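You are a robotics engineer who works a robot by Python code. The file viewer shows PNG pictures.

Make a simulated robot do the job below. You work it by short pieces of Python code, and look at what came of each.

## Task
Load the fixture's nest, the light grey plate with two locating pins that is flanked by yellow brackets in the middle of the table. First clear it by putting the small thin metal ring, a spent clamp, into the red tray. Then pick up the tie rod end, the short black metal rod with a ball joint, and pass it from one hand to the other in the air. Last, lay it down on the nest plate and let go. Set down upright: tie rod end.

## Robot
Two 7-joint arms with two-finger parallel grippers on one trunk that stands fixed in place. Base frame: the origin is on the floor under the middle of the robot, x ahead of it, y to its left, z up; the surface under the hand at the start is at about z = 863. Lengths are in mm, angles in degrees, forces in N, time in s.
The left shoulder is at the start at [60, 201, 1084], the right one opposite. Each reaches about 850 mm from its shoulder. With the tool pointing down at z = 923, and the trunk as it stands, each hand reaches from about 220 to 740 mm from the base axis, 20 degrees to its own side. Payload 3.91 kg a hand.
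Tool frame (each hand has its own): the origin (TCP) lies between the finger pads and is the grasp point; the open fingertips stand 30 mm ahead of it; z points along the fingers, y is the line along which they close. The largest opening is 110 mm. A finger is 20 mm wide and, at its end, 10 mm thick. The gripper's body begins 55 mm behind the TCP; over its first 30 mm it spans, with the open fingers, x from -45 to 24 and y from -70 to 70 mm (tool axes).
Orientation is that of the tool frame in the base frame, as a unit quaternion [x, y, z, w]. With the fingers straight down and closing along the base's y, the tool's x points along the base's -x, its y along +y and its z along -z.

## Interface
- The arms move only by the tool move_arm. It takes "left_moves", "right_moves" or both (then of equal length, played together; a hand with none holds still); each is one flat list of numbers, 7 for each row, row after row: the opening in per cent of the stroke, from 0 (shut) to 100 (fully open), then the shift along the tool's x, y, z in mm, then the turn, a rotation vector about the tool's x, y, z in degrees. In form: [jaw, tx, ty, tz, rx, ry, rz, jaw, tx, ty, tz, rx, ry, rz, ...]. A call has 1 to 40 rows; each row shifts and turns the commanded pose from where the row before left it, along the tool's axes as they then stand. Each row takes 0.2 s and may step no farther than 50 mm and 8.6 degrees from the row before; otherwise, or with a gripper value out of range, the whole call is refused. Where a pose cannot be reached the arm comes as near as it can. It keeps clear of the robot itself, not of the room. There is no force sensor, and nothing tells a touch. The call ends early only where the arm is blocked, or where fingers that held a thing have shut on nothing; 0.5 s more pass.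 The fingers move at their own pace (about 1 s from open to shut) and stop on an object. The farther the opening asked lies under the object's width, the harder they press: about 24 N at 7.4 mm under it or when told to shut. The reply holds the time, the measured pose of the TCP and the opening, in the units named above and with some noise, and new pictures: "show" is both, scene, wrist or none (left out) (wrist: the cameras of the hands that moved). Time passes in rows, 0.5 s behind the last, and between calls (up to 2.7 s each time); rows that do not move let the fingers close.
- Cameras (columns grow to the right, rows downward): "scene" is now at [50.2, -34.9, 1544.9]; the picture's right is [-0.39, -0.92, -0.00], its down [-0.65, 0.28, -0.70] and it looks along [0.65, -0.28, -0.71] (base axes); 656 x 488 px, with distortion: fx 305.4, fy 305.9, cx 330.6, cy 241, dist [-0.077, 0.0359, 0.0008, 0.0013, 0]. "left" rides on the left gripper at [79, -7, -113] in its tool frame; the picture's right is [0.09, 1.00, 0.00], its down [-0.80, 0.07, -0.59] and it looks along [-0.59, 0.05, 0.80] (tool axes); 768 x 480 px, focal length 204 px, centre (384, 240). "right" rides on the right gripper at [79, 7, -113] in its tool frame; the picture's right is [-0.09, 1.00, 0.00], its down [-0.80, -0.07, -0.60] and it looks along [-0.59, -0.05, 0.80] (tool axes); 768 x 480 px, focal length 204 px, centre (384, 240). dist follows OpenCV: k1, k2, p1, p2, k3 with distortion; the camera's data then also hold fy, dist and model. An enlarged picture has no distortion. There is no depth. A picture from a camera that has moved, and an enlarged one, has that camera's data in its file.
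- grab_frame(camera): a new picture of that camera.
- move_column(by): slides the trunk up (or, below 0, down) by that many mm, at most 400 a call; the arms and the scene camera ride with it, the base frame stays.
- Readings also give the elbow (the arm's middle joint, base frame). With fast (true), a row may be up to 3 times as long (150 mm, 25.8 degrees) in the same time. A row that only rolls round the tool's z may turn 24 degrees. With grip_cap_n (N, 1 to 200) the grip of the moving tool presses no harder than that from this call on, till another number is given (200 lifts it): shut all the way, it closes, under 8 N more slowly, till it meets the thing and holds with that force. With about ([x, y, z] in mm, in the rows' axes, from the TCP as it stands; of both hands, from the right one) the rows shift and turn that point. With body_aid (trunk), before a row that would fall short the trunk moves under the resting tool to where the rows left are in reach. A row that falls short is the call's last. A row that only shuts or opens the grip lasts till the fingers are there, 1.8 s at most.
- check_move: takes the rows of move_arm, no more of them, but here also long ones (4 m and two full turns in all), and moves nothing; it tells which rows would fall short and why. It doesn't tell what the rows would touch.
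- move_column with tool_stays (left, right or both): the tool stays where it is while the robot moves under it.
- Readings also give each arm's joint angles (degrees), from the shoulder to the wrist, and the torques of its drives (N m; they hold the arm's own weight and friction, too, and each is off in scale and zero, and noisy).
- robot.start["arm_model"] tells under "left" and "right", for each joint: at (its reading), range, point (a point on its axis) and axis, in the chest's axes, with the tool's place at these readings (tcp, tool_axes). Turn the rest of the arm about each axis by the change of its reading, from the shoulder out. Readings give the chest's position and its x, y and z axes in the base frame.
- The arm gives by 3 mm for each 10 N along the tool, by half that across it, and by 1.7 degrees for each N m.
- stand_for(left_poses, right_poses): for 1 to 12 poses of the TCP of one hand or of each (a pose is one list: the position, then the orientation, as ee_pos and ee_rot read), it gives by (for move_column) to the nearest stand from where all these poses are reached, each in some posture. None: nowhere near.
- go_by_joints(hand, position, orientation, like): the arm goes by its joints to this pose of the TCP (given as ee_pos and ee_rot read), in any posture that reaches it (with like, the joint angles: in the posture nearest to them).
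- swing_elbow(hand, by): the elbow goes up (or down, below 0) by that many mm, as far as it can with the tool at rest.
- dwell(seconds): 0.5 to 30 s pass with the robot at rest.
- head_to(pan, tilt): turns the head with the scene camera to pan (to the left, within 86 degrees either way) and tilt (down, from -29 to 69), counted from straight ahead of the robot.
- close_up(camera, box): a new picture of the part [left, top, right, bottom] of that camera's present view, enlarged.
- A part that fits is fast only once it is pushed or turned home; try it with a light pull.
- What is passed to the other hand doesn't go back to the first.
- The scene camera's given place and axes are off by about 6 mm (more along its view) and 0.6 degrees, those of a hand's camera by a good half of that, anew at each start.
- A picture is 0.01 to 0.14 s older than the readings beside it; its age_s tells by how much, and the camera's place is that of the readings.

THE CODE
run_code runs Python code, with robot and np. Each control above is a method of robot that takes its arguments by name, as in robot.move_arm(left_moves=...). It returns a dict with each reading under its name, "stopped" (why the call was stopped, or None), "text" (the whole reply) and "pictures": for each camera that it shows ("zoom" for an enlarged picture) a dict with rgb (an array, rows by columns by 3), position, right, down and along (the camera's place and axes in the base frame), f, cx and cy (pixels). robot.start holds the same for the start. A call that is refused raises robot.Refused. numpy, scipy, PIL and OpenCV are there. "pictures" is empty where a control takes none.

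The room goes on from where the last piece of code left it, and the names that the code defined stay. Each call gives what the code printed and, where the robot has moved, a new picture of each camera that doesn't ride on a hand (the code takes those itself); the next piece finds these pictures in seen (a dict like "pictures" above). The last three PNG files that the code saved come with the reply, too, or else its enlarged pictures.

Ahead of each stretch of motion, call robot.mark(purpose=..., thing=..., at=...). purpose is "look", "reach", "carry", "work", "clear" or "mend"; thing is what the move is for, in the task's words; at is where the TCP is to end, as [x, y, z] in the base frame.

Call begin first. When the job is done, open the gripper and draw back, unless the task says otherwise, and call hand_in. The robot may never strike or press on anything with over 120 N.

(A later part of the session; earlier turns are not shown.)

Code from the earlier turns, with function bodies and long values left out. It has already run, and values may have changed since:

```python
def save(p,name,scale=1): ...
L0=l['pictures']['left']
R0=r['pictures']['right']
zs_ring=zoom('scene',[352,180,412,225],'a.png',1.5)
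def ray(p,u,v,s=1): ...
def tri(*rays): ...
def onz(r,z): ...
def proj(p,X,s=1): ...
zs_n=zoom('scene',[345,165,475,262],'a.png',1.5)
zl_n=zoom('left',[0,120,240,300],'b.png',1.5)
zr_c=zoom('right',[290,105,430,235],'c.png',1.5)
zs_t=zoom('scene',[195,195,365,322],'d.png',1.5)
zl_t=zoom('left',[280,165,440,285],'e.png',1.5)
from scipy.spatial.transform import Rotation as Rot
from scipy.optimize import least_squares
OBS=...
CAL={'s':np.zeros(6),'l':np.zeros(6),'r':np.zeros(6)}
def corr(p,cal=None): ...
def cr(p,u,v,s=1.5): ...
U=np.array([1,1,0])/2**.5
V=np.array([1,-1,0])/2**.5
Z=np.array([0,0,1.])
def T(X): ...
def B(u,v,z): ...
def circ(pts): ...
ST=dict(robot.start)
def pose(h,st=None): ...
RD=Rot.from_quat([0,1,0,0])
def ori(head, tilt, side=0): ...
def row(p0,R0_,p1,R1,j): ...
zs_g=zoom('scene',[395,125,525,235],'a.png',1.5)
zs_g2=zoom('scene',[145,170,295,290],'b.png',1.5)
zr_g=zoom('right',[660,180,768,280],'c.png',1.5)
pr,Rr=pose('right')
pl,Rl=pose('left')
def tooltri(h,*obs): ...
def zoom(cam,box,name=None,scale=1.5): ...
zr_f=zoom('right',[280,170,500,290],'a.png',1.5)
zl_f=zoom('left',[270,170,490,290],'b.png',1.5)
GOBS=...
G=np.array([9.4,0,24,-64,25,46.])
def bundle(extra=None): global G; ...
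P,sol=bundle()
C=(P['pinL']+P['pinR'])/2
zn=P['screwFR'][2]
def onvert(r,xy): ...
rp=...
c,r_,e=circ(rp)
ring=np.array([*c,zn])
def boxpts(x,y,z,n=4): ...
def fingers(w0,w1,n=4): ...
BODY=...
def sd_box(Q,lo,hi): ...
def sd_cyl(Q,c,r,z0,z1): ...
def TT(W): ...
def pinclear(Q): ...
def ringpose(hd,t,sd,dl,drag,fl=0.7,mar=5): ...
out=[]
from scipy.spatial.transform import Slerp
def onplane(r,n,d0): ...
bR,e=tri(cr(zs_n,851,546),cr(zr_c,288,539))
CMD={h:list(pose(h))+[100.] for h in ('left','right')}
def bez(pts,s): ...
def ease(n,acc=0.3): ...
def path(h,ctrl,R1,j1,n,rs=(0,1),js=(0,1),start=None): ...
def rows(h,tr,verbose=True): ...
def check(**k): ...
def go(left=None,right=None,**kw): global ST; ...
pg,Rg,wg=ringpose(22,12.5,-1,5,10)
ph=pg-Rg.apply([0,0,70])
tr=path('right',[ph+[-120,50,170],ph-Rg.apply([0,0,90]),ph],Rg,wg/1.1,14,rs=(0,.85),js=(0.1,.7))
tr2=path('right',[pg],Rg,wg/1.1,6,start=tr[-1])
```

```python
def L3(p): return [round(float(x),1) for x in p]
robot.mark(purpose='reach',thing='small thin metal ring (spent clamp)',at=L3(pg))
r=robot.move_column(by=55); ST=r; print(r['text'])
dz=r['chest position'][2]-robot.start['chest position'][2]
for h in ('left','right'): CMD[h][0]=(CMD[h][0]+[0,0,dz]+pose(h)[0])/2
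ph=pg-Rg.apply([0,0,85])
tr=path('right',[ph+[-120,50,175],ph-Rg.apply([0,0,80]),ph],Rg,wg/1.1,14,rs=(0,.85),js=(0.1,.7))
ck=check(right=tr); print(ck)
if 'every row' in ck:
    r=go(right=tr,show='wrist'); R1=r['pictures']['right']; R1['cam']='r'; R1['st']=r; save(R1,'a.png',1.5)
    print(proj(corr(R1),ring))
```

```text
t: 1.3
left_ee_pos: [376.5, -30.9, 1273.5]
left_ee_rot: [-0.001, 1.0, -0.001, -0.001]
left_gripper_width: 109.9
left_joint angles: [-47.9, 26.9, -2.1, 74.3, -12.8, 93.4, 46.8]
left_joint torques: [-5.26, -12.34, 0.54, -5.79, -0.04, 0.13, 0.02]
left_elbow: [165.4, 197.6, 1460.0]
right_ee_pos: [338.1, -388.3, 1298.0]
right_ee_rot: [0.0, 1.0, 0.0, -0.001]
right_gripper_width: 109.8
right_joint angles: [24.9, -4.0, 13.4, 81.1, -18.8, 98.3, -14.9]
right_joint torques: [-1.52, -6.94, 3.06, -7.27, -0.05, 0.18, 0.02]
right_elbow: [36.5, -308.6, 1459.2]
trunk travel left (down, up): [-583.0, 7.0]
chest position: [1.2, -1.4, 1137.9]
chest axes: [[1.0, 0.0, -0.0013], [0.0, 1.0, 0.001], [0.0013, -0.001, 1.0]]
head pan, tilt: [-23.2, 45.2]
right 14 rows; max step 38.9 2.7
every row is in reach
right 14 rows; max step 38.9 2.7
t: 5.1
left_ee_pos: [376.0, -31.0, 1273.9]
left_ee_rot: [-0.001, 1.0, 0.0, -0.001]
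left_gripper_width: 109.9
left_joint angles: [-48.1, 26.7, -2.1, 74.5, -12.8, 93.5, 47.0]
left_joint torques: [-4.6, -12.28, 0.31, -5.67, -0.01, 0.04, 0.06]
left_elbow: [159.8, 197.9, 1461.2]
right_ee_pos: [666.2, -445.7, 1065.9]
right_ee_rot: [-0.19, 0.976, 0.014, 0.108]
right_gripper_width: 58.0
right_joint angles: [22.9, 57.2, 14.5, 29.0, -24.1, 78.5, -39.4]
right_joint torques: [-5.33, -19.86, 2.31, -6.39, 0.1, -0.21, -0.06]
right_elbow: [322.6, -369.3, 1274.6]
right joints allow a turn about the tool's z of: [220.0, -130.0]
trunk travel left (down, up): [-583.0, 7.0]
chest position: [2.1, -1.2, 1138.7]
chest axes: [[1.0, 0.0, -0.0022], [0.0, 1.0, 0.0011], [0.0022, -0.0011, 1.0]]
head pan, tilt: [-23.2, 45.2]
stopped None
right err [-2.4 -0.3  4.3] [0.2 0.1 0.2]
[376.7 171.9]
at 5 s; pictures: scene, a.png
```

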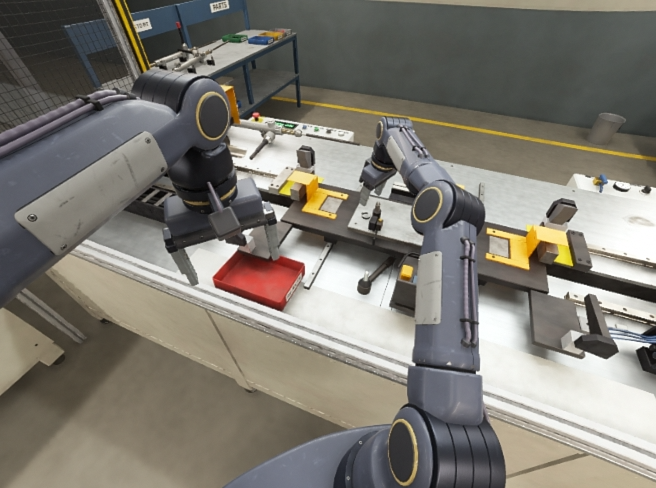

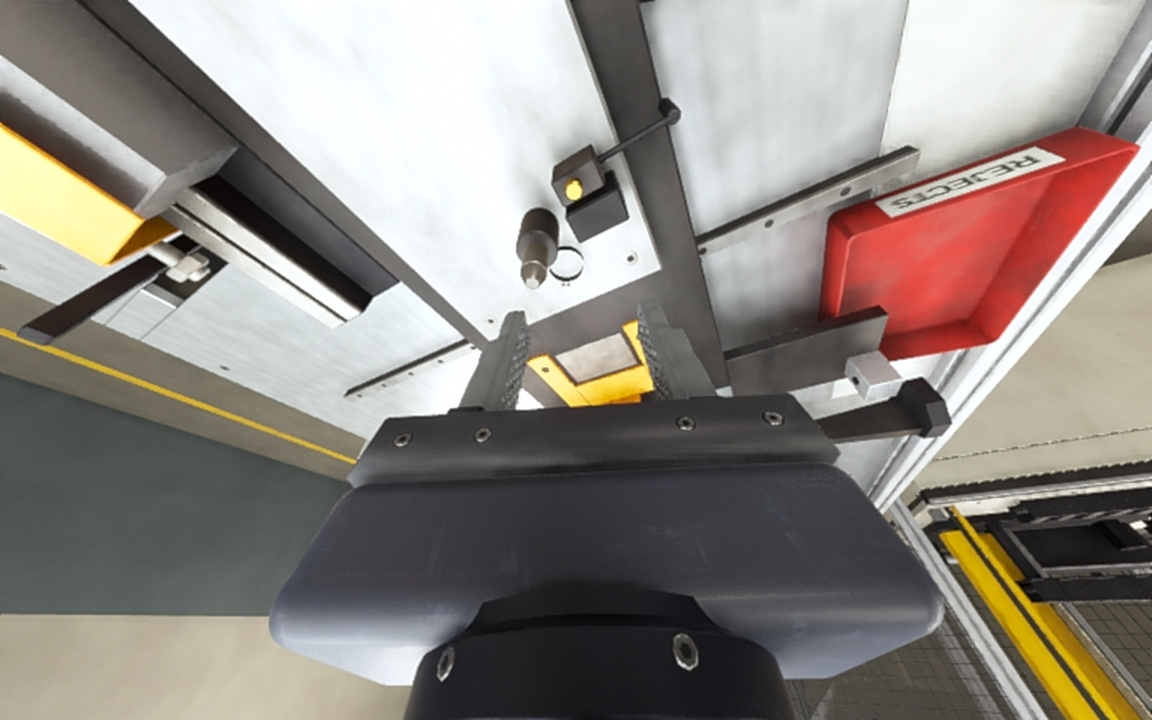

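```python
z1=zoom('right',[312,105,448,225],'a.png'); z2=zoom('right',[440,70,768,270],'b.png'); z3=zoom('scene',[335,165,415,240],'c.png')
g=robot.grab_frame(camera='right'); print(g.keys(), g['text'])
print(R1['position'],z1['position'],z2['position'],g['pictures']['right']['position'],z1['along'].round(4).tolist(),R1['along'].tolist())
p,R=pose('right'); print(R.inv().apply(R1['position']-p))
for n in ('pinL','ledL','ring1t','ring2t'): print(n,proj(corr(z1),P[n],1.5),proj(corr(z3),P[n],1.5))
for n in ('railL1','railL2','railL3','labelT','labelB'): print(n,proj(corr(z2),P[n],1.5))
```

```text
dict_keys(['stopped', 'text', 'taken', 'pictures']) taken
[ 568.4 -474.2 1158.6] [ 568.4 -474.2 1158.6] [ 568.4 -474.2 1158.6] [ 568.4 -474.2 1158.6] [0.7209, 0.2251, -0.6555] [0.7209, 0.2251, -0.6555]
[  78.9    8.8 -112.5]
pinL [430.8 479.7] [520.  363.8]
ledL [586.  109.8] [540.2 534.7]
ring1t [482.6 443. ] [420.7 466.5]
ring2t [488.6 393.1] [441.3 482.7]
railL1 [103.1 344.4]
railL2 [260.  277.2]
railL3 [441.2 200.4]
labelT [961.8 124.3]
labelB [892.2  94.6]
at 5 s; pictures: a.png, b.png, c.png
```

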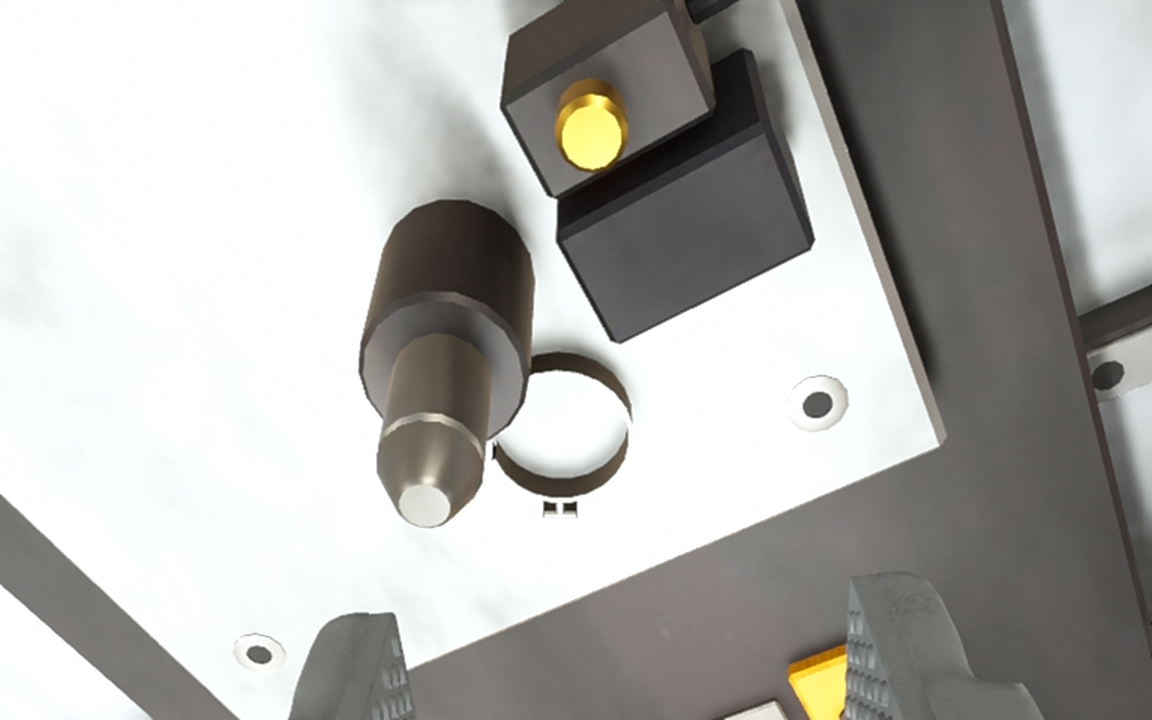

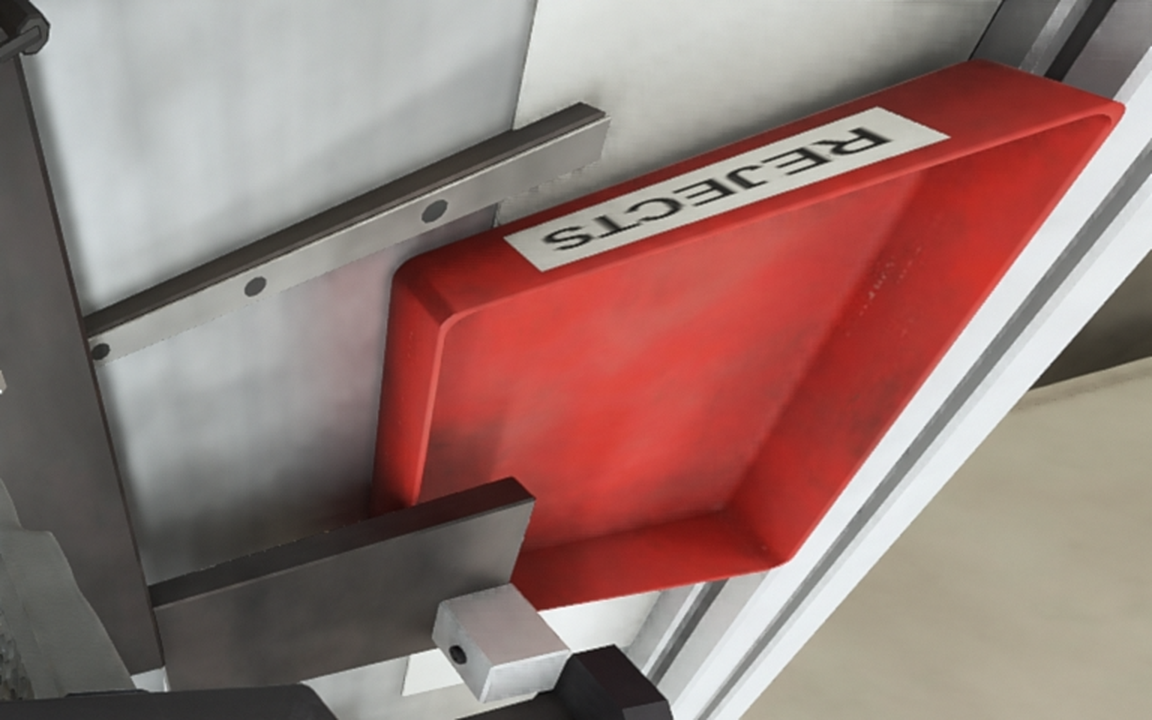

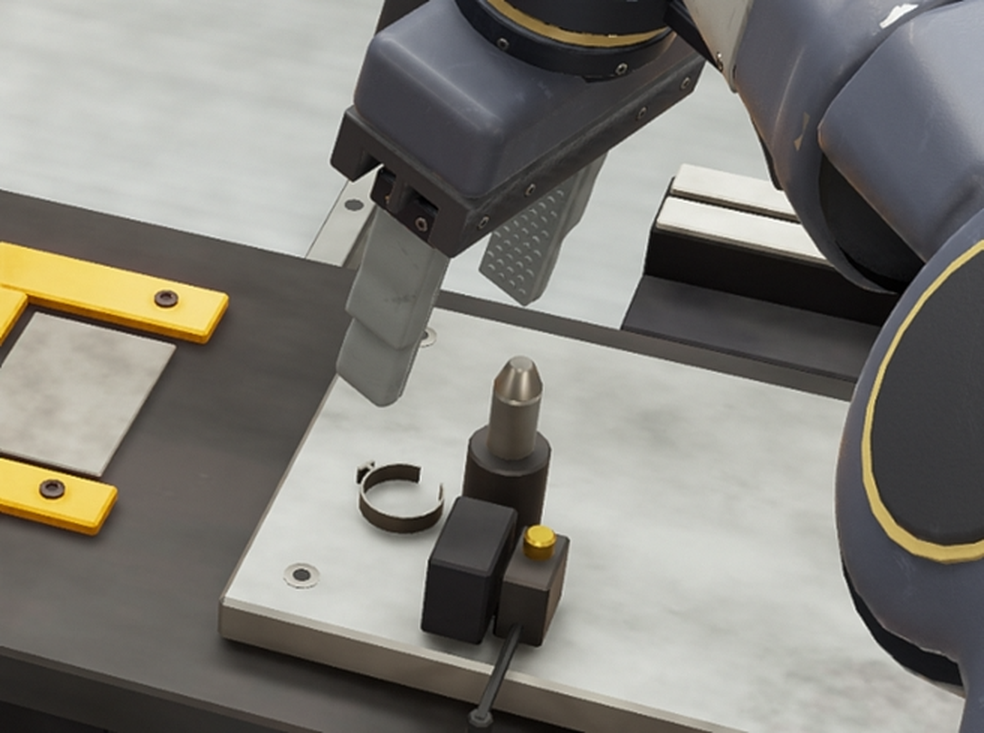

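```python
z1b=zoom('right',[312,105,448,225],'a.png')
print(z1b['position'],z1b['along'].tolist(),z1b['age_s'], np.abs(z1b['rgb'].astype(float)-z1['rgb']).mean())
P['screwFL']=onz(cr(zs_ring,78,493),zn); P['screwBL']=onz(cr(zs_ring,282,98),zn)
def pnp(obs,rs=0.15):
    def res(x):
        r=[]
        for n,p,u,v in obs:
            q=corr(p); dR=Rot.from_rotvec(np.radians(x[3:])); q['position']=q['position']+x[:3]
            for k in ('right','down','along'): q[k]=dR.apply(q[k])
            dep=(P[n]-q['position'])@q['along']
            r+=list((proj(q,P[n],1.5)-[u,v])*dep/(p['f']*1.5)/0.4)
        return np.r_[r,x[3:]/rs]
    s=least_squares(res,np.zeros(6)); print(np.round(s.x,2).tolist(),s.fun*0.4); return s.x
ob=[('pinL',z1,425,505),('ledL',z1,591,137),('screwFL',z1,817,404),('screwBL',z1,259,654),('railL1',z1,1108,375),('railL2',z2,255,286),('railL3',z2,434,211),('labelT',z2,950,136),('labelB',z2,877,107)]
pnp(ob); pnp(ob,2)
```

```text
[ 568.4 -474.2 1158.6] [0.7209, 0.2251, -0.6555] 0.049 4.905384657118056
[-2.95, -1.51, -0.11, 0.08, 0.1, -0.04] [ 1.5 -0.4 -0.4  0.1 -1.5  0.3 -0.4 -0.2  0.   0.4  0.4 -0.   0.3 -0.2
 -0.8  0.2  0.8 -0.1  0.2  0.3 -0.1]
[-2.59, -1.51, -0.12, 0.08, 0.18, -0.04] [ 1.5 -0.4 -0.3  0.  -1.5  0.3 -0.4 -0.   0.1  0.4  0.4  0.   0.3 -0.2
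 -0.8  0.1  0.7 -0.2  0.   0.  -0. ]
at 5 s; pictures: a.png
```

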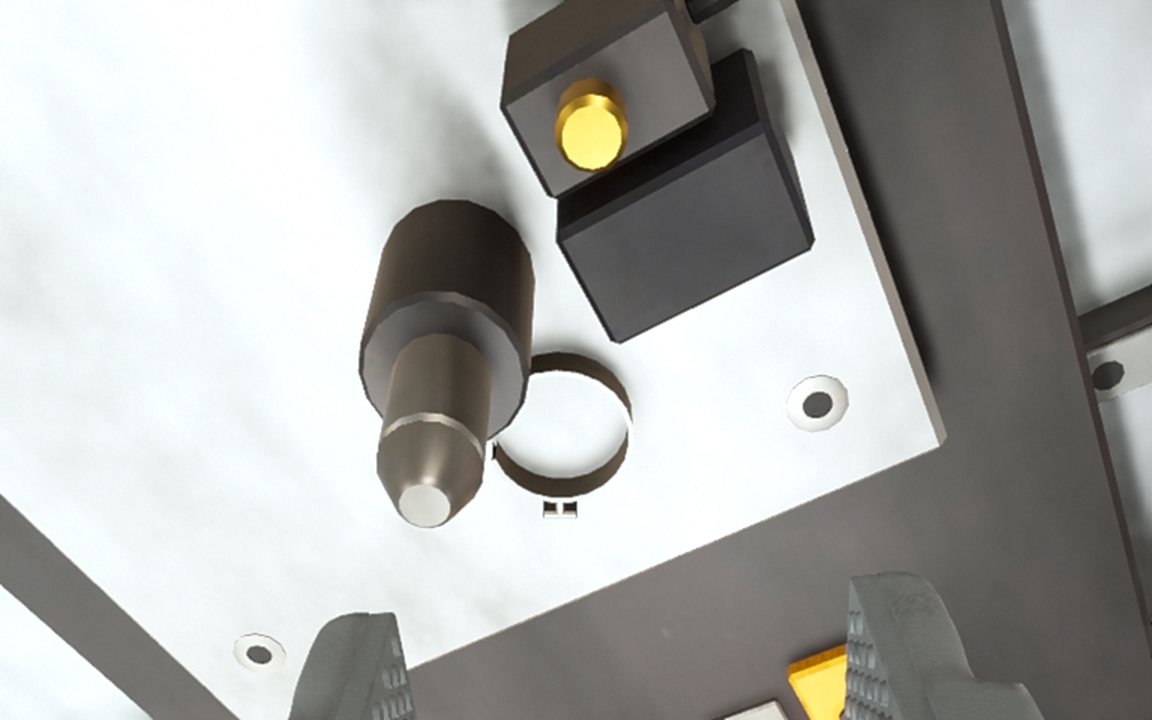

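```python
from scipy.sparse import lil_matrix
for z in (z1,z2,z1b,R1): z['stn']='r1'; z['st']=ST
z3['stn']='s1'; z3['st']=ST; z3['hs']={'right':'r1'}; z1['hs']={'right':'r1'}
OFF={'r1':np.zeros(6),'s1':np.zeros(6)}; OSIG={'r1':(2.5,.2),'s1':(1,.1)}
def corr(p,cal=None,off=None):
    c=(cal or CAL)[p['cam']]
    if 'M' not in p:
        M=np.array([p['right'],p['down'],p['along']]).T; U_,_,Vt=np.linalg.svd(M); p['M']=U_@Vt
    M=p['M']; M2=M@Rot.from_rotvec(np.radians(c[3:])).as_matrix(); pos=np.array(p['position'])+M@c[:3]
    o=(off or OFF).get(p.get('stn'))
    if o is not None: pos=pos+o[:3]; M2=Rot.from_rotvec(np.radians(o[3:])).as_matrix()@M2
    q={k:p[k] for k in ('f','cx','cy')}; q['position']=pos; q['right'],q['down'],q['along']=M2.T
    return q
# hand pose as seen through its own camera (mount as at the start)
MOUNT={}
for h,p in (('right',R0),('left',L0)):
    corr(p); pp,RR=pose(h,robot.start); MOUNT[h]=(RR.inv().apply(p['position']-pp),RR.inv().as_matrix()@p['M'])
def handpose(h,p,off=None):
    corr(p); M=p['M']; pos=np.array(p['position']); o=(off or OFF).get(p.get('stn'))
    if o is not None: pos=pos+o[:3]; M=Rot.from_rotvec(np.radians(o[3:])).as_matrix()@M
    R=Rot.from_matrix(M@MOUNT[h][1].T); return pos-R.apply(MOUNT[h][0]),R
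HP={'r1':z1}
for n,p,u,v in ob: OBS.setdefault(n,[]).append((p,u,v))
OBS['screwFL']+=[(zs_ring,78,493),(z3,301,575)]; OBS['screwBL']+=[(zs_ring,282,98)]
OBS['pinL']+=[(z3,520,362)]; OBS['ledL']+=[(z3,540,535)]; OBS['ring1t']+=[(z3,421,466)];OBS['ring2t']+=[(z3,441,483)]
OBS['plateFL']=[(z1,938,446),(z3,223,597),(zs_n,24,362)]
OBS['trayFR']+=[(z2,1120,110)];OBS['trayBR']+=[(z2,445,322)];OBS['trayFL']+=[(z2,789,564)]
OBS['shelf']=[(z2,535,499),(zs_t,414,293),(zl_t,481,553)]
OBS['ear']=[(z1,560,517),(zs_ring,188,307)]
GOBS+=[('right','tip',1,-1,z1,393,613),('right','tip',1,1,z1,851,577),('right','tip',-1,-1,z3,478,269),('right','tip',1,-1,z3,524,305),('right','so',0,1,z3,484,222),('right','si',0,1,z3,530,190),('right','si',0,-1,z3,643,113),('right','so',0,-1,z3,687,83)]
def bundle(extra=None):
    global G
    names=list(OBS); stn=list(OFF); k0=24+6*len(stn)
    X0=np.array([tri(*[cr(*o) for o in OBS[n]])[0] for n in names])
    def res(x,show=False):
        cal={'s':x[:6],'l':x[6:12],'r':x[12:18]}; g=x[18:24]; off=dict(zip(stn,x[24:k0].reshape(-1,6)))
        X=dict(zip(names,x[k0:].reshape(-1,3))); cache={}
        def cc(p):
            if id(p) not in cache: cache[id(p)]=corr(p,cal,off)
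            return cache[id(p)]
        r=[]
        for n in names:
            for o in OBS[n]:
                p=o[0]; s=o[3] if len(o)>3 else 1.5
                sig=np.hypot(1.0,p['f']*s*0.0002)
                if n.startswith('tray') or n in('puck','pinR','boltL','plateFL','ear') or n[:4] in ('wall','base'): sig*=3
                r+=list((proj(cc(p),X[n],s)-o[1:3])/sig)
        for h,k,sx,sy,p,u,v in GOBS:
            key=(h,p.get('hs',{}).get(h))
            if key not in cache: cache[key]=handpose(h,HP[key[1]],off) if key[1] else pose(h,robot.start)
            pp,RR=cache[key]; w=p['st'][h+'_gripper_width']/2
            loc={'tip':[sx*g[0],sy*(w+g[1]),30],'si':[g[2],sy*g[4],g[3]],'so':[g[2],sy*g[5],g[3]]}[k]
            Xw=pp+RR.apply(loc); q=cc(p); dep=(Xw-q['position'])@q['along']; k_=p['f']*1.5/dep
            e=(proj(q,Xw,1.5)-[u,v])/k_
            if show and key[1]: print(h,k,sx,sy,p['cam'],e)
            r+=list(e/(0.3 if p['cam']==h[0] else 0.45))
        r+=list(x[:3]/[4,4,6])+list(x[3:6]/0.45)
        for k in (6,12): r+=list(x[k:k+3]/[2.2,2.2,3.5])+list(x[k+3:k+6]/0.28)
        for k in stn: r+=list(off[k][:3]/OSIG[k][0])+list(off[k][3:]/OSIG[k][1])
        r+=[(g[0]-9.5)/0.5,g[1]/0.7,(g[2]-24)/1]
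        for grp in (('railR1','railR2','railR3','railL1','railL2','railL3'),('screwFR','screwFL','screwBL'),('pinL','pinR')):
            zs=np.array([X[k][2] for k in grp]); r+=list((zs-zs.mean())/0.3)
        return np.array(r)
    s=least_squares(res,np.r_[CAL['s'],CAL['l'],CAL['r'],G,np.concatenate([OFF[k] for k in stn]),X0.ravel()],loss='soft_l1',f_scale=2,max_nfev=25)
    for i,k in enumerate('slr'): CAL[k]=s.x[6*i:6*i+6]
    for i,k in enumerate(stn): OFF[k]=s.x[24+6*i:30+6*i]
    G=s.x[18:24]; s.show=lambda:res(s.x,True)
    return dict(zip(names,s.x[k0:].reshape(-1,3))),s
P,sol=bundle(); sol.show()
print(sol.cost,{k:np.round(v,2).tolist() for k,v in {**CAL,**OFF}.items()},G)
C=(P['pinL']+P['pinR'])/2; C[2]=0
for n in P: print(n,P[n],T(P[n]),tri(*[cr(*o) for o in OBS[n]])[1])
print(handpose('right',z1)[0],pose('right')[0],CMD['right'][0])
```

```text
right tip 1 -1 r [-0.2  0. ]
right tip 1 1 r [0.1 0. ]
right tip -1 -1 s [0.3 0.1]
right tip 1 -1 s [0.3 0.2]
right so 0 1 s [-0.1  0.2]
right si 0 1 s [ 0.2 -0.1]
right si 0 -1 s [-0.2 -0.1]
right so 0 -1 s [-0.4 -0.2]
38.03748525843719 {'s': [8.59, -0.67, 9.18, -0.19, 0.33, 0.49], 'l': [0.75, -1.13, 4.91, -0.19, -0.2, 0.02], 'r': [-4.65, -0.8, -1.62, -0.16, -0.03, -0.1], 'r1': [-3.1, -1.31, -1.15, 0.14, 0.03, 0.0], 's1': [0.14, -0.01, -0.15, -0.01, 0.01, -0.0]} [  9.5   1.1  23.5 -64.   25.3  45.9]
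stud [ 495.8 -347.5  935.2] [  87.3 -211.   935.2] [0. 0. 0.]
pinL [ 668.4 -473.2 1014.5] [ 120.5   -0.  1014.5] [0.2 0.1 0.  0.3]
ledL [ 628.3 -461.2  979.6] [100.6 -36.9 979.6] [0.4 0.1 0.4 0.2 0.1]
ring1t [ 700.5 -461.2  951.7] [151.6  14.2 951.7] [0.1 0.  0.1]
ring1b [ 700.  -461.   945.6] [151.4  13.7 945.6] [0. 0.]
ring2t [ 688.8 -462.4  953.2] [142.6   6.8 953.2] [0.  0.1 0.1]
pinR [ 498.  -643.6 1014.7] [-120.5    0.  1014.7] [0.8 0.9 0.6]
screwFR [ 446.6 -628.6  947.2] [-146.2  -47.   947.2] [0.1 0.1]
puck [ 546.1 -737.1  955.7] [-152.6  100.1  955.7] [1.2 1.2]
boltL [ 441.7 -494.1 1026.1] [ -54.6 -145.6 1026.1] [0.5 0.6 0.9]
railR1 [ 353.8 -636.5  876.3] [-217.5 -107.   876.3] [0.2 0.1 0.1]
railR2 [ 311.6 -593.8  876.1] [-217.1 -167.   876.1] [0. 0.]
railR3 [ 269.5 -551.6  876.1] [-217.  -226.7  876.1] [0.4 0.6 0.2]
railL1 [ 680.6 -310.   876.3] [ 244.5 -106.7  876.3] [0.1 0.3 0.2]
railL2 [ 638.3 -267.8  876.2] [ 244.5 -166.5  876.2] [0.2 0.3 0. ]
railL3 [ 596.2 -225.4  876.2] [ 244.6 -226.3  876.2] [0.1 0.1 0.1]
trayFR [ 512.9 -100.2  918.2] [ 274.3 -373.7  918.2] [1.5 0.7 0.4 0.8]
trayFL [661.9  48.9 919.1] [ 485.1 -373.8  919.1] [0.1 0.4 0.9 0.5]
trayBR [ 621.8 -208.3  902.3] [ 274.8 -220.3  902.3] [0.9 1.4 1.  0.3]
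labelT [ 530.1 -122.8  908.4] [ 270.5 -345.5  908.4] [0.9 0.9 0.1 0.2]
labelB [ 528.7 -121.1  882.7] [ 270.6 -347.8  882.7] [0.1 0.2 0.3 0.2]
seam [ 423.5 -356.5  859.8] [  29.8 -255.7  859.8] [0.3 0.2 0.3]
wallTL [ 395.7 -367.1 1009.4] [   2.6 -267.8 1009.4] [0.6 0.3 0.4]
baseTL [ 391.8 -359.4  920.4] [   5.4 -276.1  920.4] [0.5 0.3 0.6]
baseTR [ 297.6 -454.1  920.7] [-128.2 -275.7  920.7] [0.3 0.3]
wallTR [ 306.8 -456.  1010.5] [-123.1 -267.9 1010.5] [0.1 0.  0.1]
screwFL [ 672.8 -402.7  947.2] [173.5 -46.8 947.2] [0.  0.1 0.1]
screwBL [ 768.1 -498.4  947.2] [173.1  88.3 947.2] [0. 0.]
plateFL [ 674.8 -375.5  946.3] [194.  -64.6 946.3] [0.1 0.3 0.4]
shelf [ 667.1 -113.3  919.8] [ 374.1 -255.4  919.8] [0.7 0.2 0.8]
ear [ 707.4 -443.7  953.6] [168.9   6.7 953.6] [0. 0.]
[ 664.4 -445.7 1063.9] [ 666.2 -445.7 1065.9] [ 668.6 -445.4 1061.6]
at 5 s; pictures: none, as the robot has not moved
```

```python
zn=946.2
rp=[onz(cr(zs_ring,*p),zn+7) for p in [(284,312),(250,307),(215,312),(190,328),(181,350),(192,376),(220,392),(255,398),(295,391),(318,373),(324,355),(320,339)]]
c,r_,e=circ(rp)
rp2=[onz(cr(z1,*p),zn+7) for p in [(531,375),(560,371),(595,380),(620,400),(631,430),(624,463),(600,488),(562,498),(525,488),(499,460)]]
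c2,r2,e2=circ(rp2); print(c,r_,c2,r2,e2)
ring=np.array([*(c+2*c2)/3,zn]); print(T(ring))
pg,Rg,wg=ringpose(22,12.5,-1,5,10,mar=4.5); print(pg,wg,pinclear(TT(pg+Rg.apply(np.r_[fingers(27,wg),BODY]))))
pa,Ra=handpose('right',z1); CMD['right'][0]=pa; CMD['right'][1]=Ra
p2=pg-Rg.apply([0,0,12])
tr=path('right',[pg-Rg.apply([0,0,62]),p2],Rg,CMD['right'][2],6,rs=(0,.5))
print([pinclear(TT(p+R.apply(np.r_[fingers(58,58),BODY]))).round(1) for p,R,j in tr])
ck=check(right=tr); print(ck)
if 'every row' in ck and np.linalg.norm(c-c2)<2.5:
    robot.mark(purpose='reach',thing='small thin metal ring (spent clamp)',at=L3(pg))
    r=go(right=tr)
```

```text
[ 690.5 -448.6] 13.827878462729053 [ 690.1 -448.4] 13.432795030059825 [ 0.3  0.  -0.1  0.  -0.1 -0.1  0.1  0.2  0.1 -0.4]
[153.4  -2.1 946.2]
[ 684.9 -439.3  979. ] 58.0 4.335839885547699
[np.float64(10.3), np.float64(3.8), np.float64(4.3), np.float64(4.3), np.float64(4.6), np.float64(4.7)]
right 6 rows; max step 15.8 0.1
every row is in reach
right 6 rows; max step 15.8 0.1
t: 6.7
left_ee_pos: [376.1, -31.0, 1273.9]
left_ee_rot: [-0.001, 1.0, 0.0, -0.001]
left_gripper_width: 109.9
left_joint angles: [-48.1, 26.7, -2.1, 74.5, -12.8, 93.5, 47.0]
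left_joint torques: [-4.83, -12.69, 0.11, -5.69, 0.0, 0.06, 0.01]
left_elbow: [159.8, 197.9, 1461.2]
right_ee_pos: [684.2, -437.7, 990.5]
right_ee_rot: [-0.188, 0.976, 0.011, 0.109]
right_gripper_width: 58.0
right_joint angles: [23.3, 65.0, 13.4, 26.8, -24.3, 72.3, -39.2]
right_joint torques: [-5.45, -21.63, 2.2, -6.1, 0.09, -0.34, 0.05]
right_elbow: [340.1, -364.9, 1232.6]
right joints allow a turn about the tool's z of: [220.0, -130.0]
trunk travel left (down, up): [-583.0, 7.0]
chest position: [2.3, -1.3, 1138.7]
chest axes: [[1.0, 0.0, -0.0024], [0.0, 1.0, 0.0011], [0.0024, -0.0011, 1.0]]
head pan, tilt: [-23.2, 45.2]
stopped None
right err [ 1.8  2.3 -0.2] [-0.1 -0.1 -0.1]
at 7 s; pictures: scene
```

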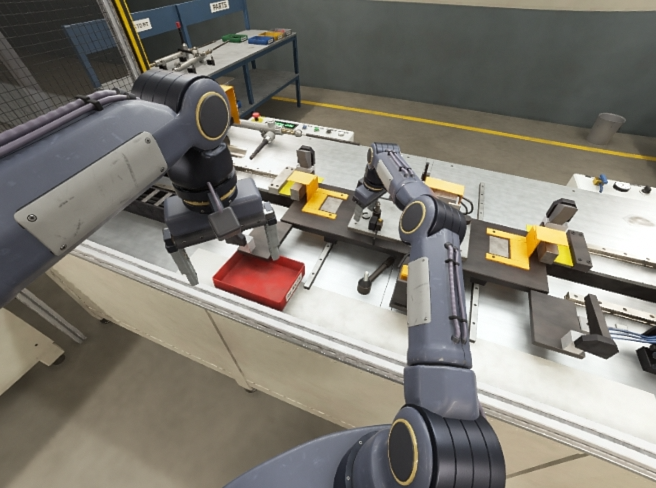

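```python
z4=zoom('right',[280,85,520,265],'a.png'); z5=zoom('scene',[335,180,415,250],'b.png')
print(handpose('right',z4)[0],pose('right')[0],CMD['right'][0])
```

```text
[ 686.5 -437.8  989.5] [ 684.2 -437.7  990.5] [ 682.4 -440.   990.7]
at 7 s; pictures: a.png, b.png
```

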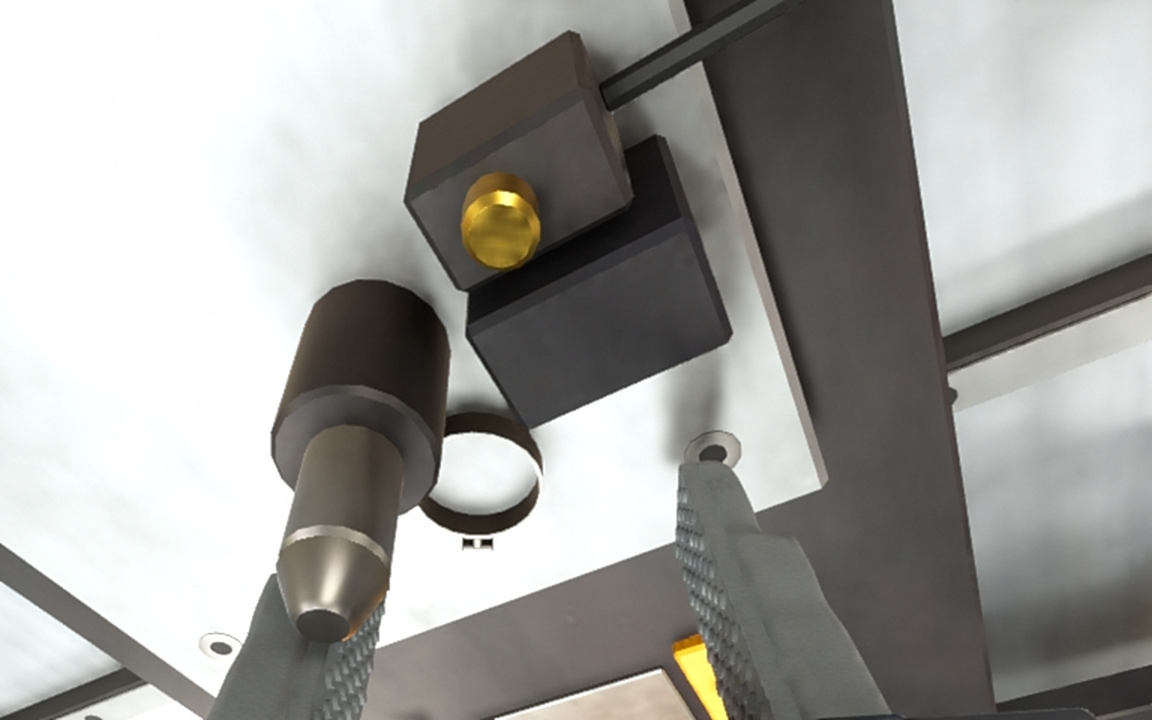

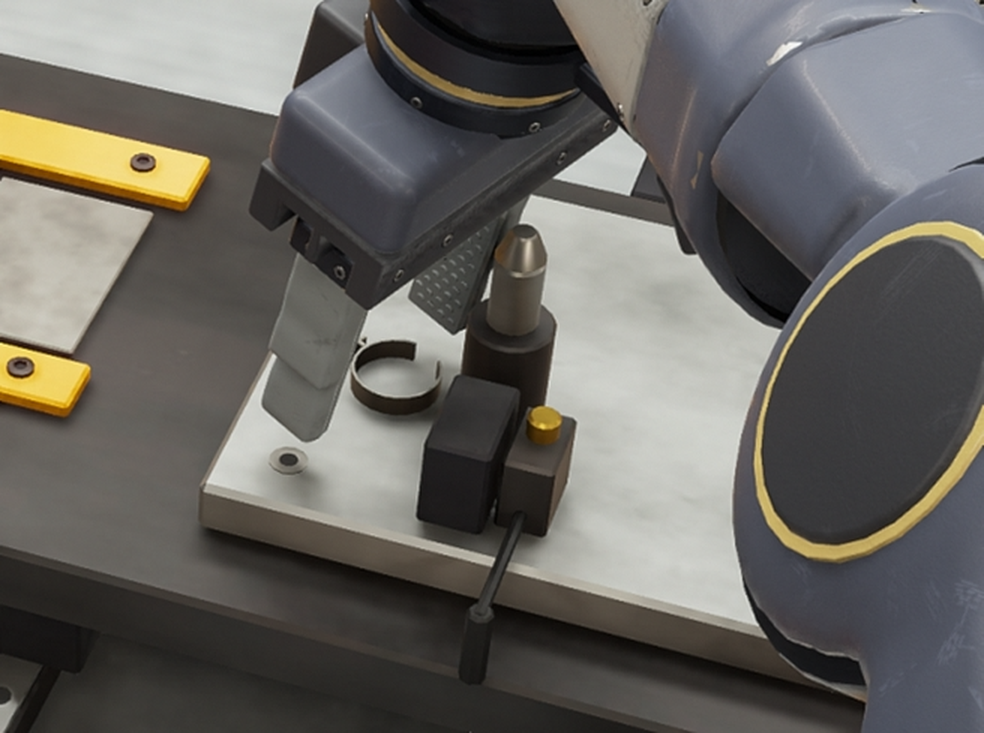

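```python
z4.update(stn='r2',st=ST,hs={'right':'r2'}); z5.update(stn='s2',st=ST,hs={'right':'r2'}); HP['r2']=z4
OFF['r2']=OFF['r1'].copy(); OFF['s2']=np.zeros(6); OSIG['r2']=(2.5,.2); OSIG['s2']=(1,.1)
for n,p,u,v in [('pinL',z4,322,624),('ledL',z4,501,235),('screwFL',z4,712,453),('screwBL',z4,221,648),('plateFL',z4,821,489),('ear',z4,478,550),('pinL',z5,525,231),('ledL',z5,544,417),('screwFL',z5,288,459),('plateFL',z5,202,482)]: OBS[n].append((p,u,v))
GOBS+=[('right','tip',1,1,z4,680,464),('right','tip',-1,-1,z5,408,296),('right','tip',1,-1,z5,453,334),('right','so',0,1,z5,399,275),('right','si',0,1,z5,447,241),('right','si',0,-1,z5,562,158),('right','so',0,-1,z5,608,126)]
P,sol=bundle(); sol.show()
print(sol.cost,{k:np.round(v,2).tolist() for k,v in {**CAL,**OFF}.items()},G)
for n in ('pinL','screwFL','screwBL','plateFL','ear','ring1b','ring2t','seam','stud'): print(n,P[n],T(P[n]),tri(*[cr(*o) for o in OBS[n]])[1])
pa,Ra=handpose('right',z4); print(pa,(Ra*Rg.inv()).as_rotvec(degrees=True))
rp2=[onz(cr(z4,*p),P['ear'][2]-.3) for p in [(447,437),(475,433),(510,441),(533,458),(541,480),(532,510),(508,528),(475,535),(442,526),(421,508)]]
c2,r2,e2=circ(rp2); print(c2,r2,e2)
print('tips',pa+Ra.apply([[10,29,30],[10,-29,30],[10,38,30]]))
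```

```text
right tip 1 -1 r [-0.2  0. ]
right tip 1 1 r [ 0.1 -0. ]
right tip -1 -1 s [0.3 0.1]
right tip 1 -1 s [0.3 0.1]
right so 0 1 s [-0.1  0.2]
right si 0 1 s [ 0.2 -0.1]
right si 0 -1 s [-0.2 -0.1]
right so 0 -1 s [-0.3 -0.2]
right tip 1 1 r [-0.   0.1]
right tip -1 -1 s [-0.   0.2]
right tip 1 -1 s [0.2 0. ]
right so 0 1 s [-0.   0.1]
right si 0 1 s [ 0.1 -0.2]
right si 0 -1 s [ 0.  -0.1]
right so 0 -1 s [-0.3 -0.2]
42.72387117900507 {'s': [8.71, -0.61, 9.11, -0.19, 0.32, 0.49], 'l': [0.74, -1.15, 4.85, -0.2, -0.19, 0.01], 'r': [-4.68, -0.82, -1.69, -0.17, -0.03, -0.1], 'r1': [-3.03, -1.27, -1.1, 0.14, 0.03, -0.0], 's1': [0.1, -0.02, -0.11, -0.01, 0.01, -0.0], 'r2': [-2.89, -1.55, 0.12, 0.07, 0.01, -0.03], 's2': [0.11, -0.04, -0.04, -0.03, 0.03, 0.03]} [  9.6   1.1  23.5 -64.1  25.3  45.9]
pinL [ 668.6 -473.3 1014.5] [ 120.6    0.1 1014.5] [0.2 0.1 0.1 0.3 0.1 0.2]
screwFL [ 672.9 -402.7  947.2] [173.5 -46.7 947.2] [0.1 0.1 0.  0.2 0.1]
screwBL [ 768.3 -498.4  947.2] [173.3  88.4 947.2] [0.1 0.1 0.1]
plateFL [ 675.  -375.3  946.3] [194.4 -64.5 946.3] [0.3 0.4 0.4 0.1 0.4]
ear [ 707.4 -443.6  953.7] [169.    6.7 953.7] [0.1 0.1 0.1]
ring1b [ 700.  -461.   945.7] [151.5  13.7 945.7] [0. 0.]
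ring2t [ 688.9 -462.3  953.2] [142.7   6.8 953.2] [0.  0.1 0.1]
seam [ 423.6 -356.4  859.9] [  29.9 -255.7  859.9] [0.3 0.2 0.3]
stud [ 495.8 -347.4  935.2] [  87.4 -211.   935.2] [0. 0. 0.]
[ 683.6 -439.3  989.6] [-0.1 -0.1 -0.2]
[ 690.3 -448.5] 13.384045177750512 [ 0.1 -0.1 -0.   0.2 -0.  -0.2 -0.1  0.3  0.1 -0.2]
tips [[ 670.2 -414.1  957.6]
 [ 691.5 -468.   958.7]
 [ 666.9 -405.7  957.5]]
at 7 s; pictures: none, as the robot has not moved
```

```python
CMD['right'][0]=pa; CMD['right'][1]=Ra
pt=pg+[0.2,0.2,0.1]
tr=path('right',[pt],Ra,CMD['right'][2],3)
tr+=[[pt,Ra,CMD['right'][2]],[pt,Ra,0]]
r=go(right=tr,grip_cap_n=12)
z6=zoom('right',[280,85,520,265],'a.png'); z7=zoom('scene',[335,180,415,250],'b.png')
```

```text
right 5 rows; max step 4.2 0.0
t: 9.8
left_ee_pos: [376.0, -31.0, 1273.9]
left_ee_rot: [-0.001, 1.0, 0.0, -0.001]
left_gripper_width: 109.9
left_joint angles: [-48.1, 26.7, -2.1, 74.5, -12.8, 93.5, 47.0]
left_joint torques: [-4.92, -12.92, 0.3, -5.45, 0.01, 0.05, 0.0]
left_elbow: [159.8, 197.9, 1461.2]
right_ee_pos: [685.0, -436.6, 980.8]
right_ee_rot: [-0.189, 0.976, 0.011, 0.108]
right_gripper_width: 26.6
right_joint angles: [23.5, 65.9, 13.2, 27.0, -24.3, 71.2, -39.3]
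right_joint torques: [-5.0, -21.18, 2.49, -6.56, 0.14, -0.2, -0.04]
right_elbow: [342.5, -363.3, 1225.9]
right joints allow a turn about the tool's z of: [220.0, -130.0]
trunk travel left (down, up): [-583.0, 7.0]
chest position: [2.1, -1.2, 1138.7]
chest axes: [[1.0, 0.0, -0.0022], [0.0, 1.0, 0.0011], [0.0022, -0.0011, 1.0]]
head pan, tilt: [-23.2, 45.2]
stopped None
right err [-0.1  2.5  1.7] [-0.   0.1  0.2]
at 10 s; pictures: scene, a.png, b.png
```

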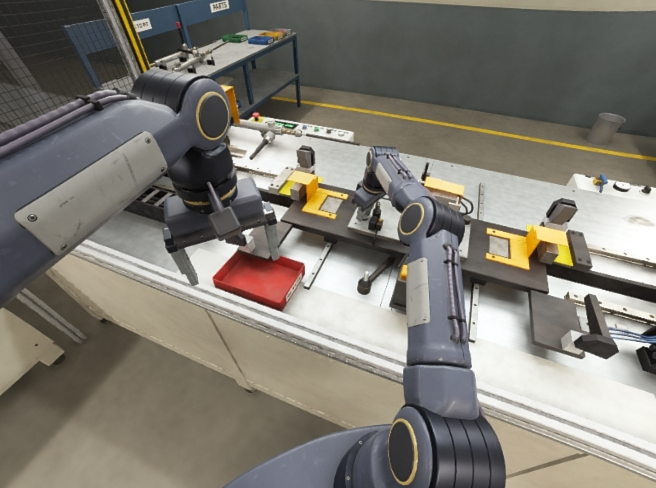

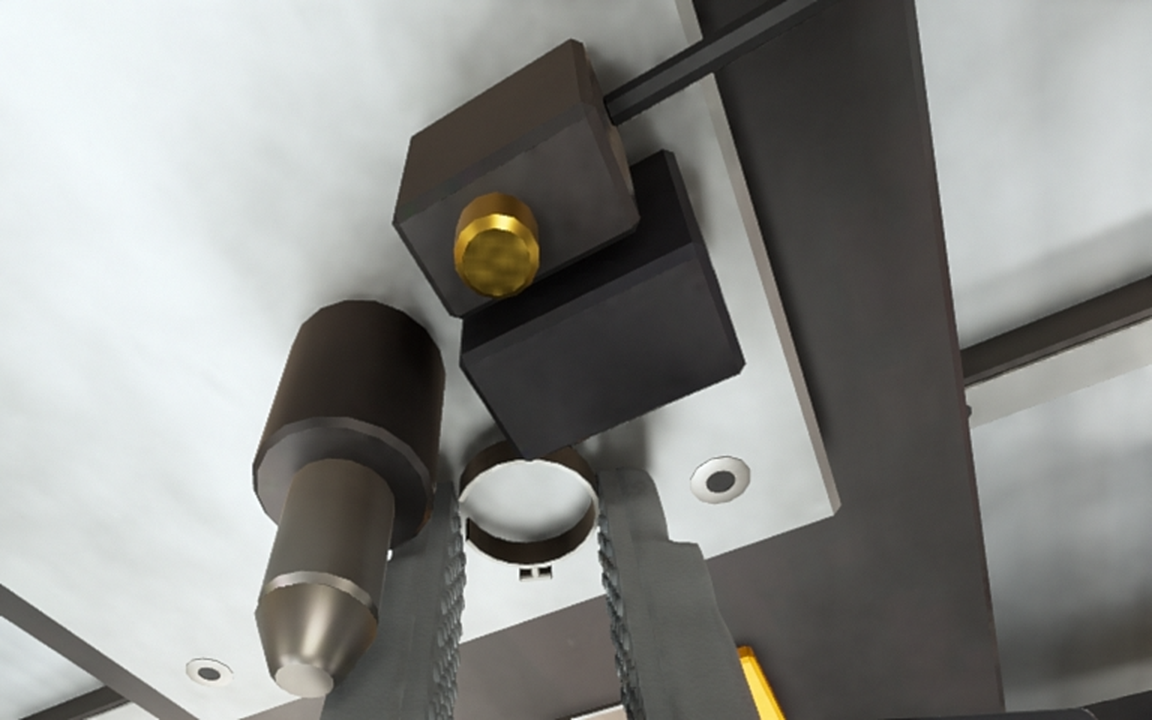

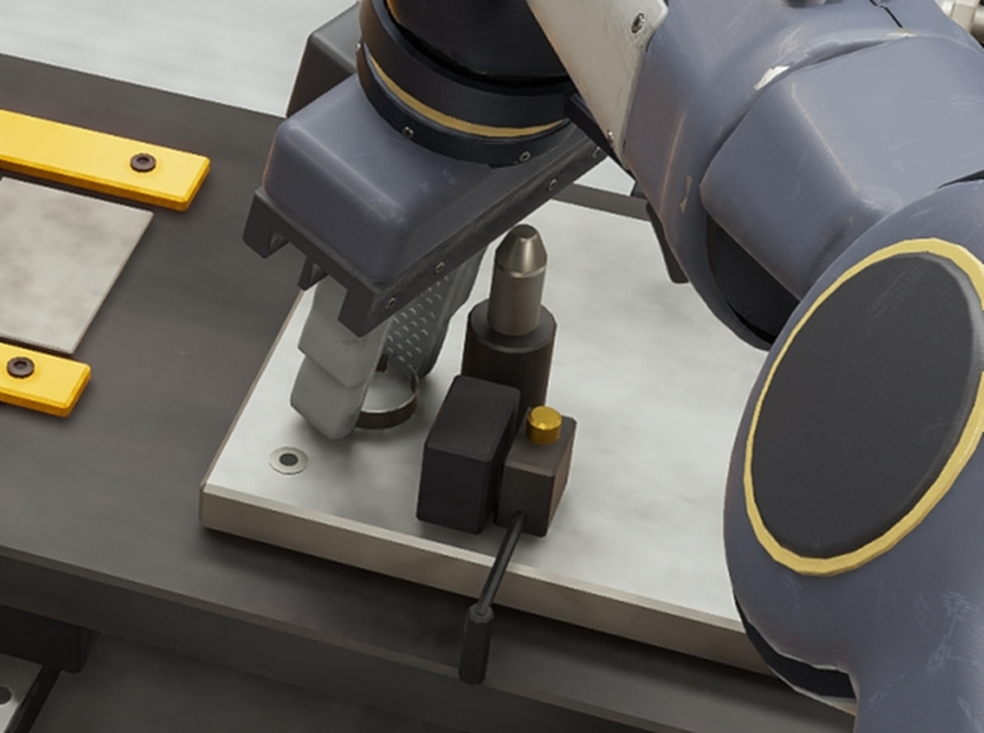

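```python
z8=zoom('scene',[200,210,320,310],'a.png'); z9=zoom('right',[500,170,768,340],'b.png'); z9['stn']='r2'; z10=zoom('left',[290,170,440,280],'c.png')
```

```text
at 10 s; pictures: a.png, b.png, c.png
```

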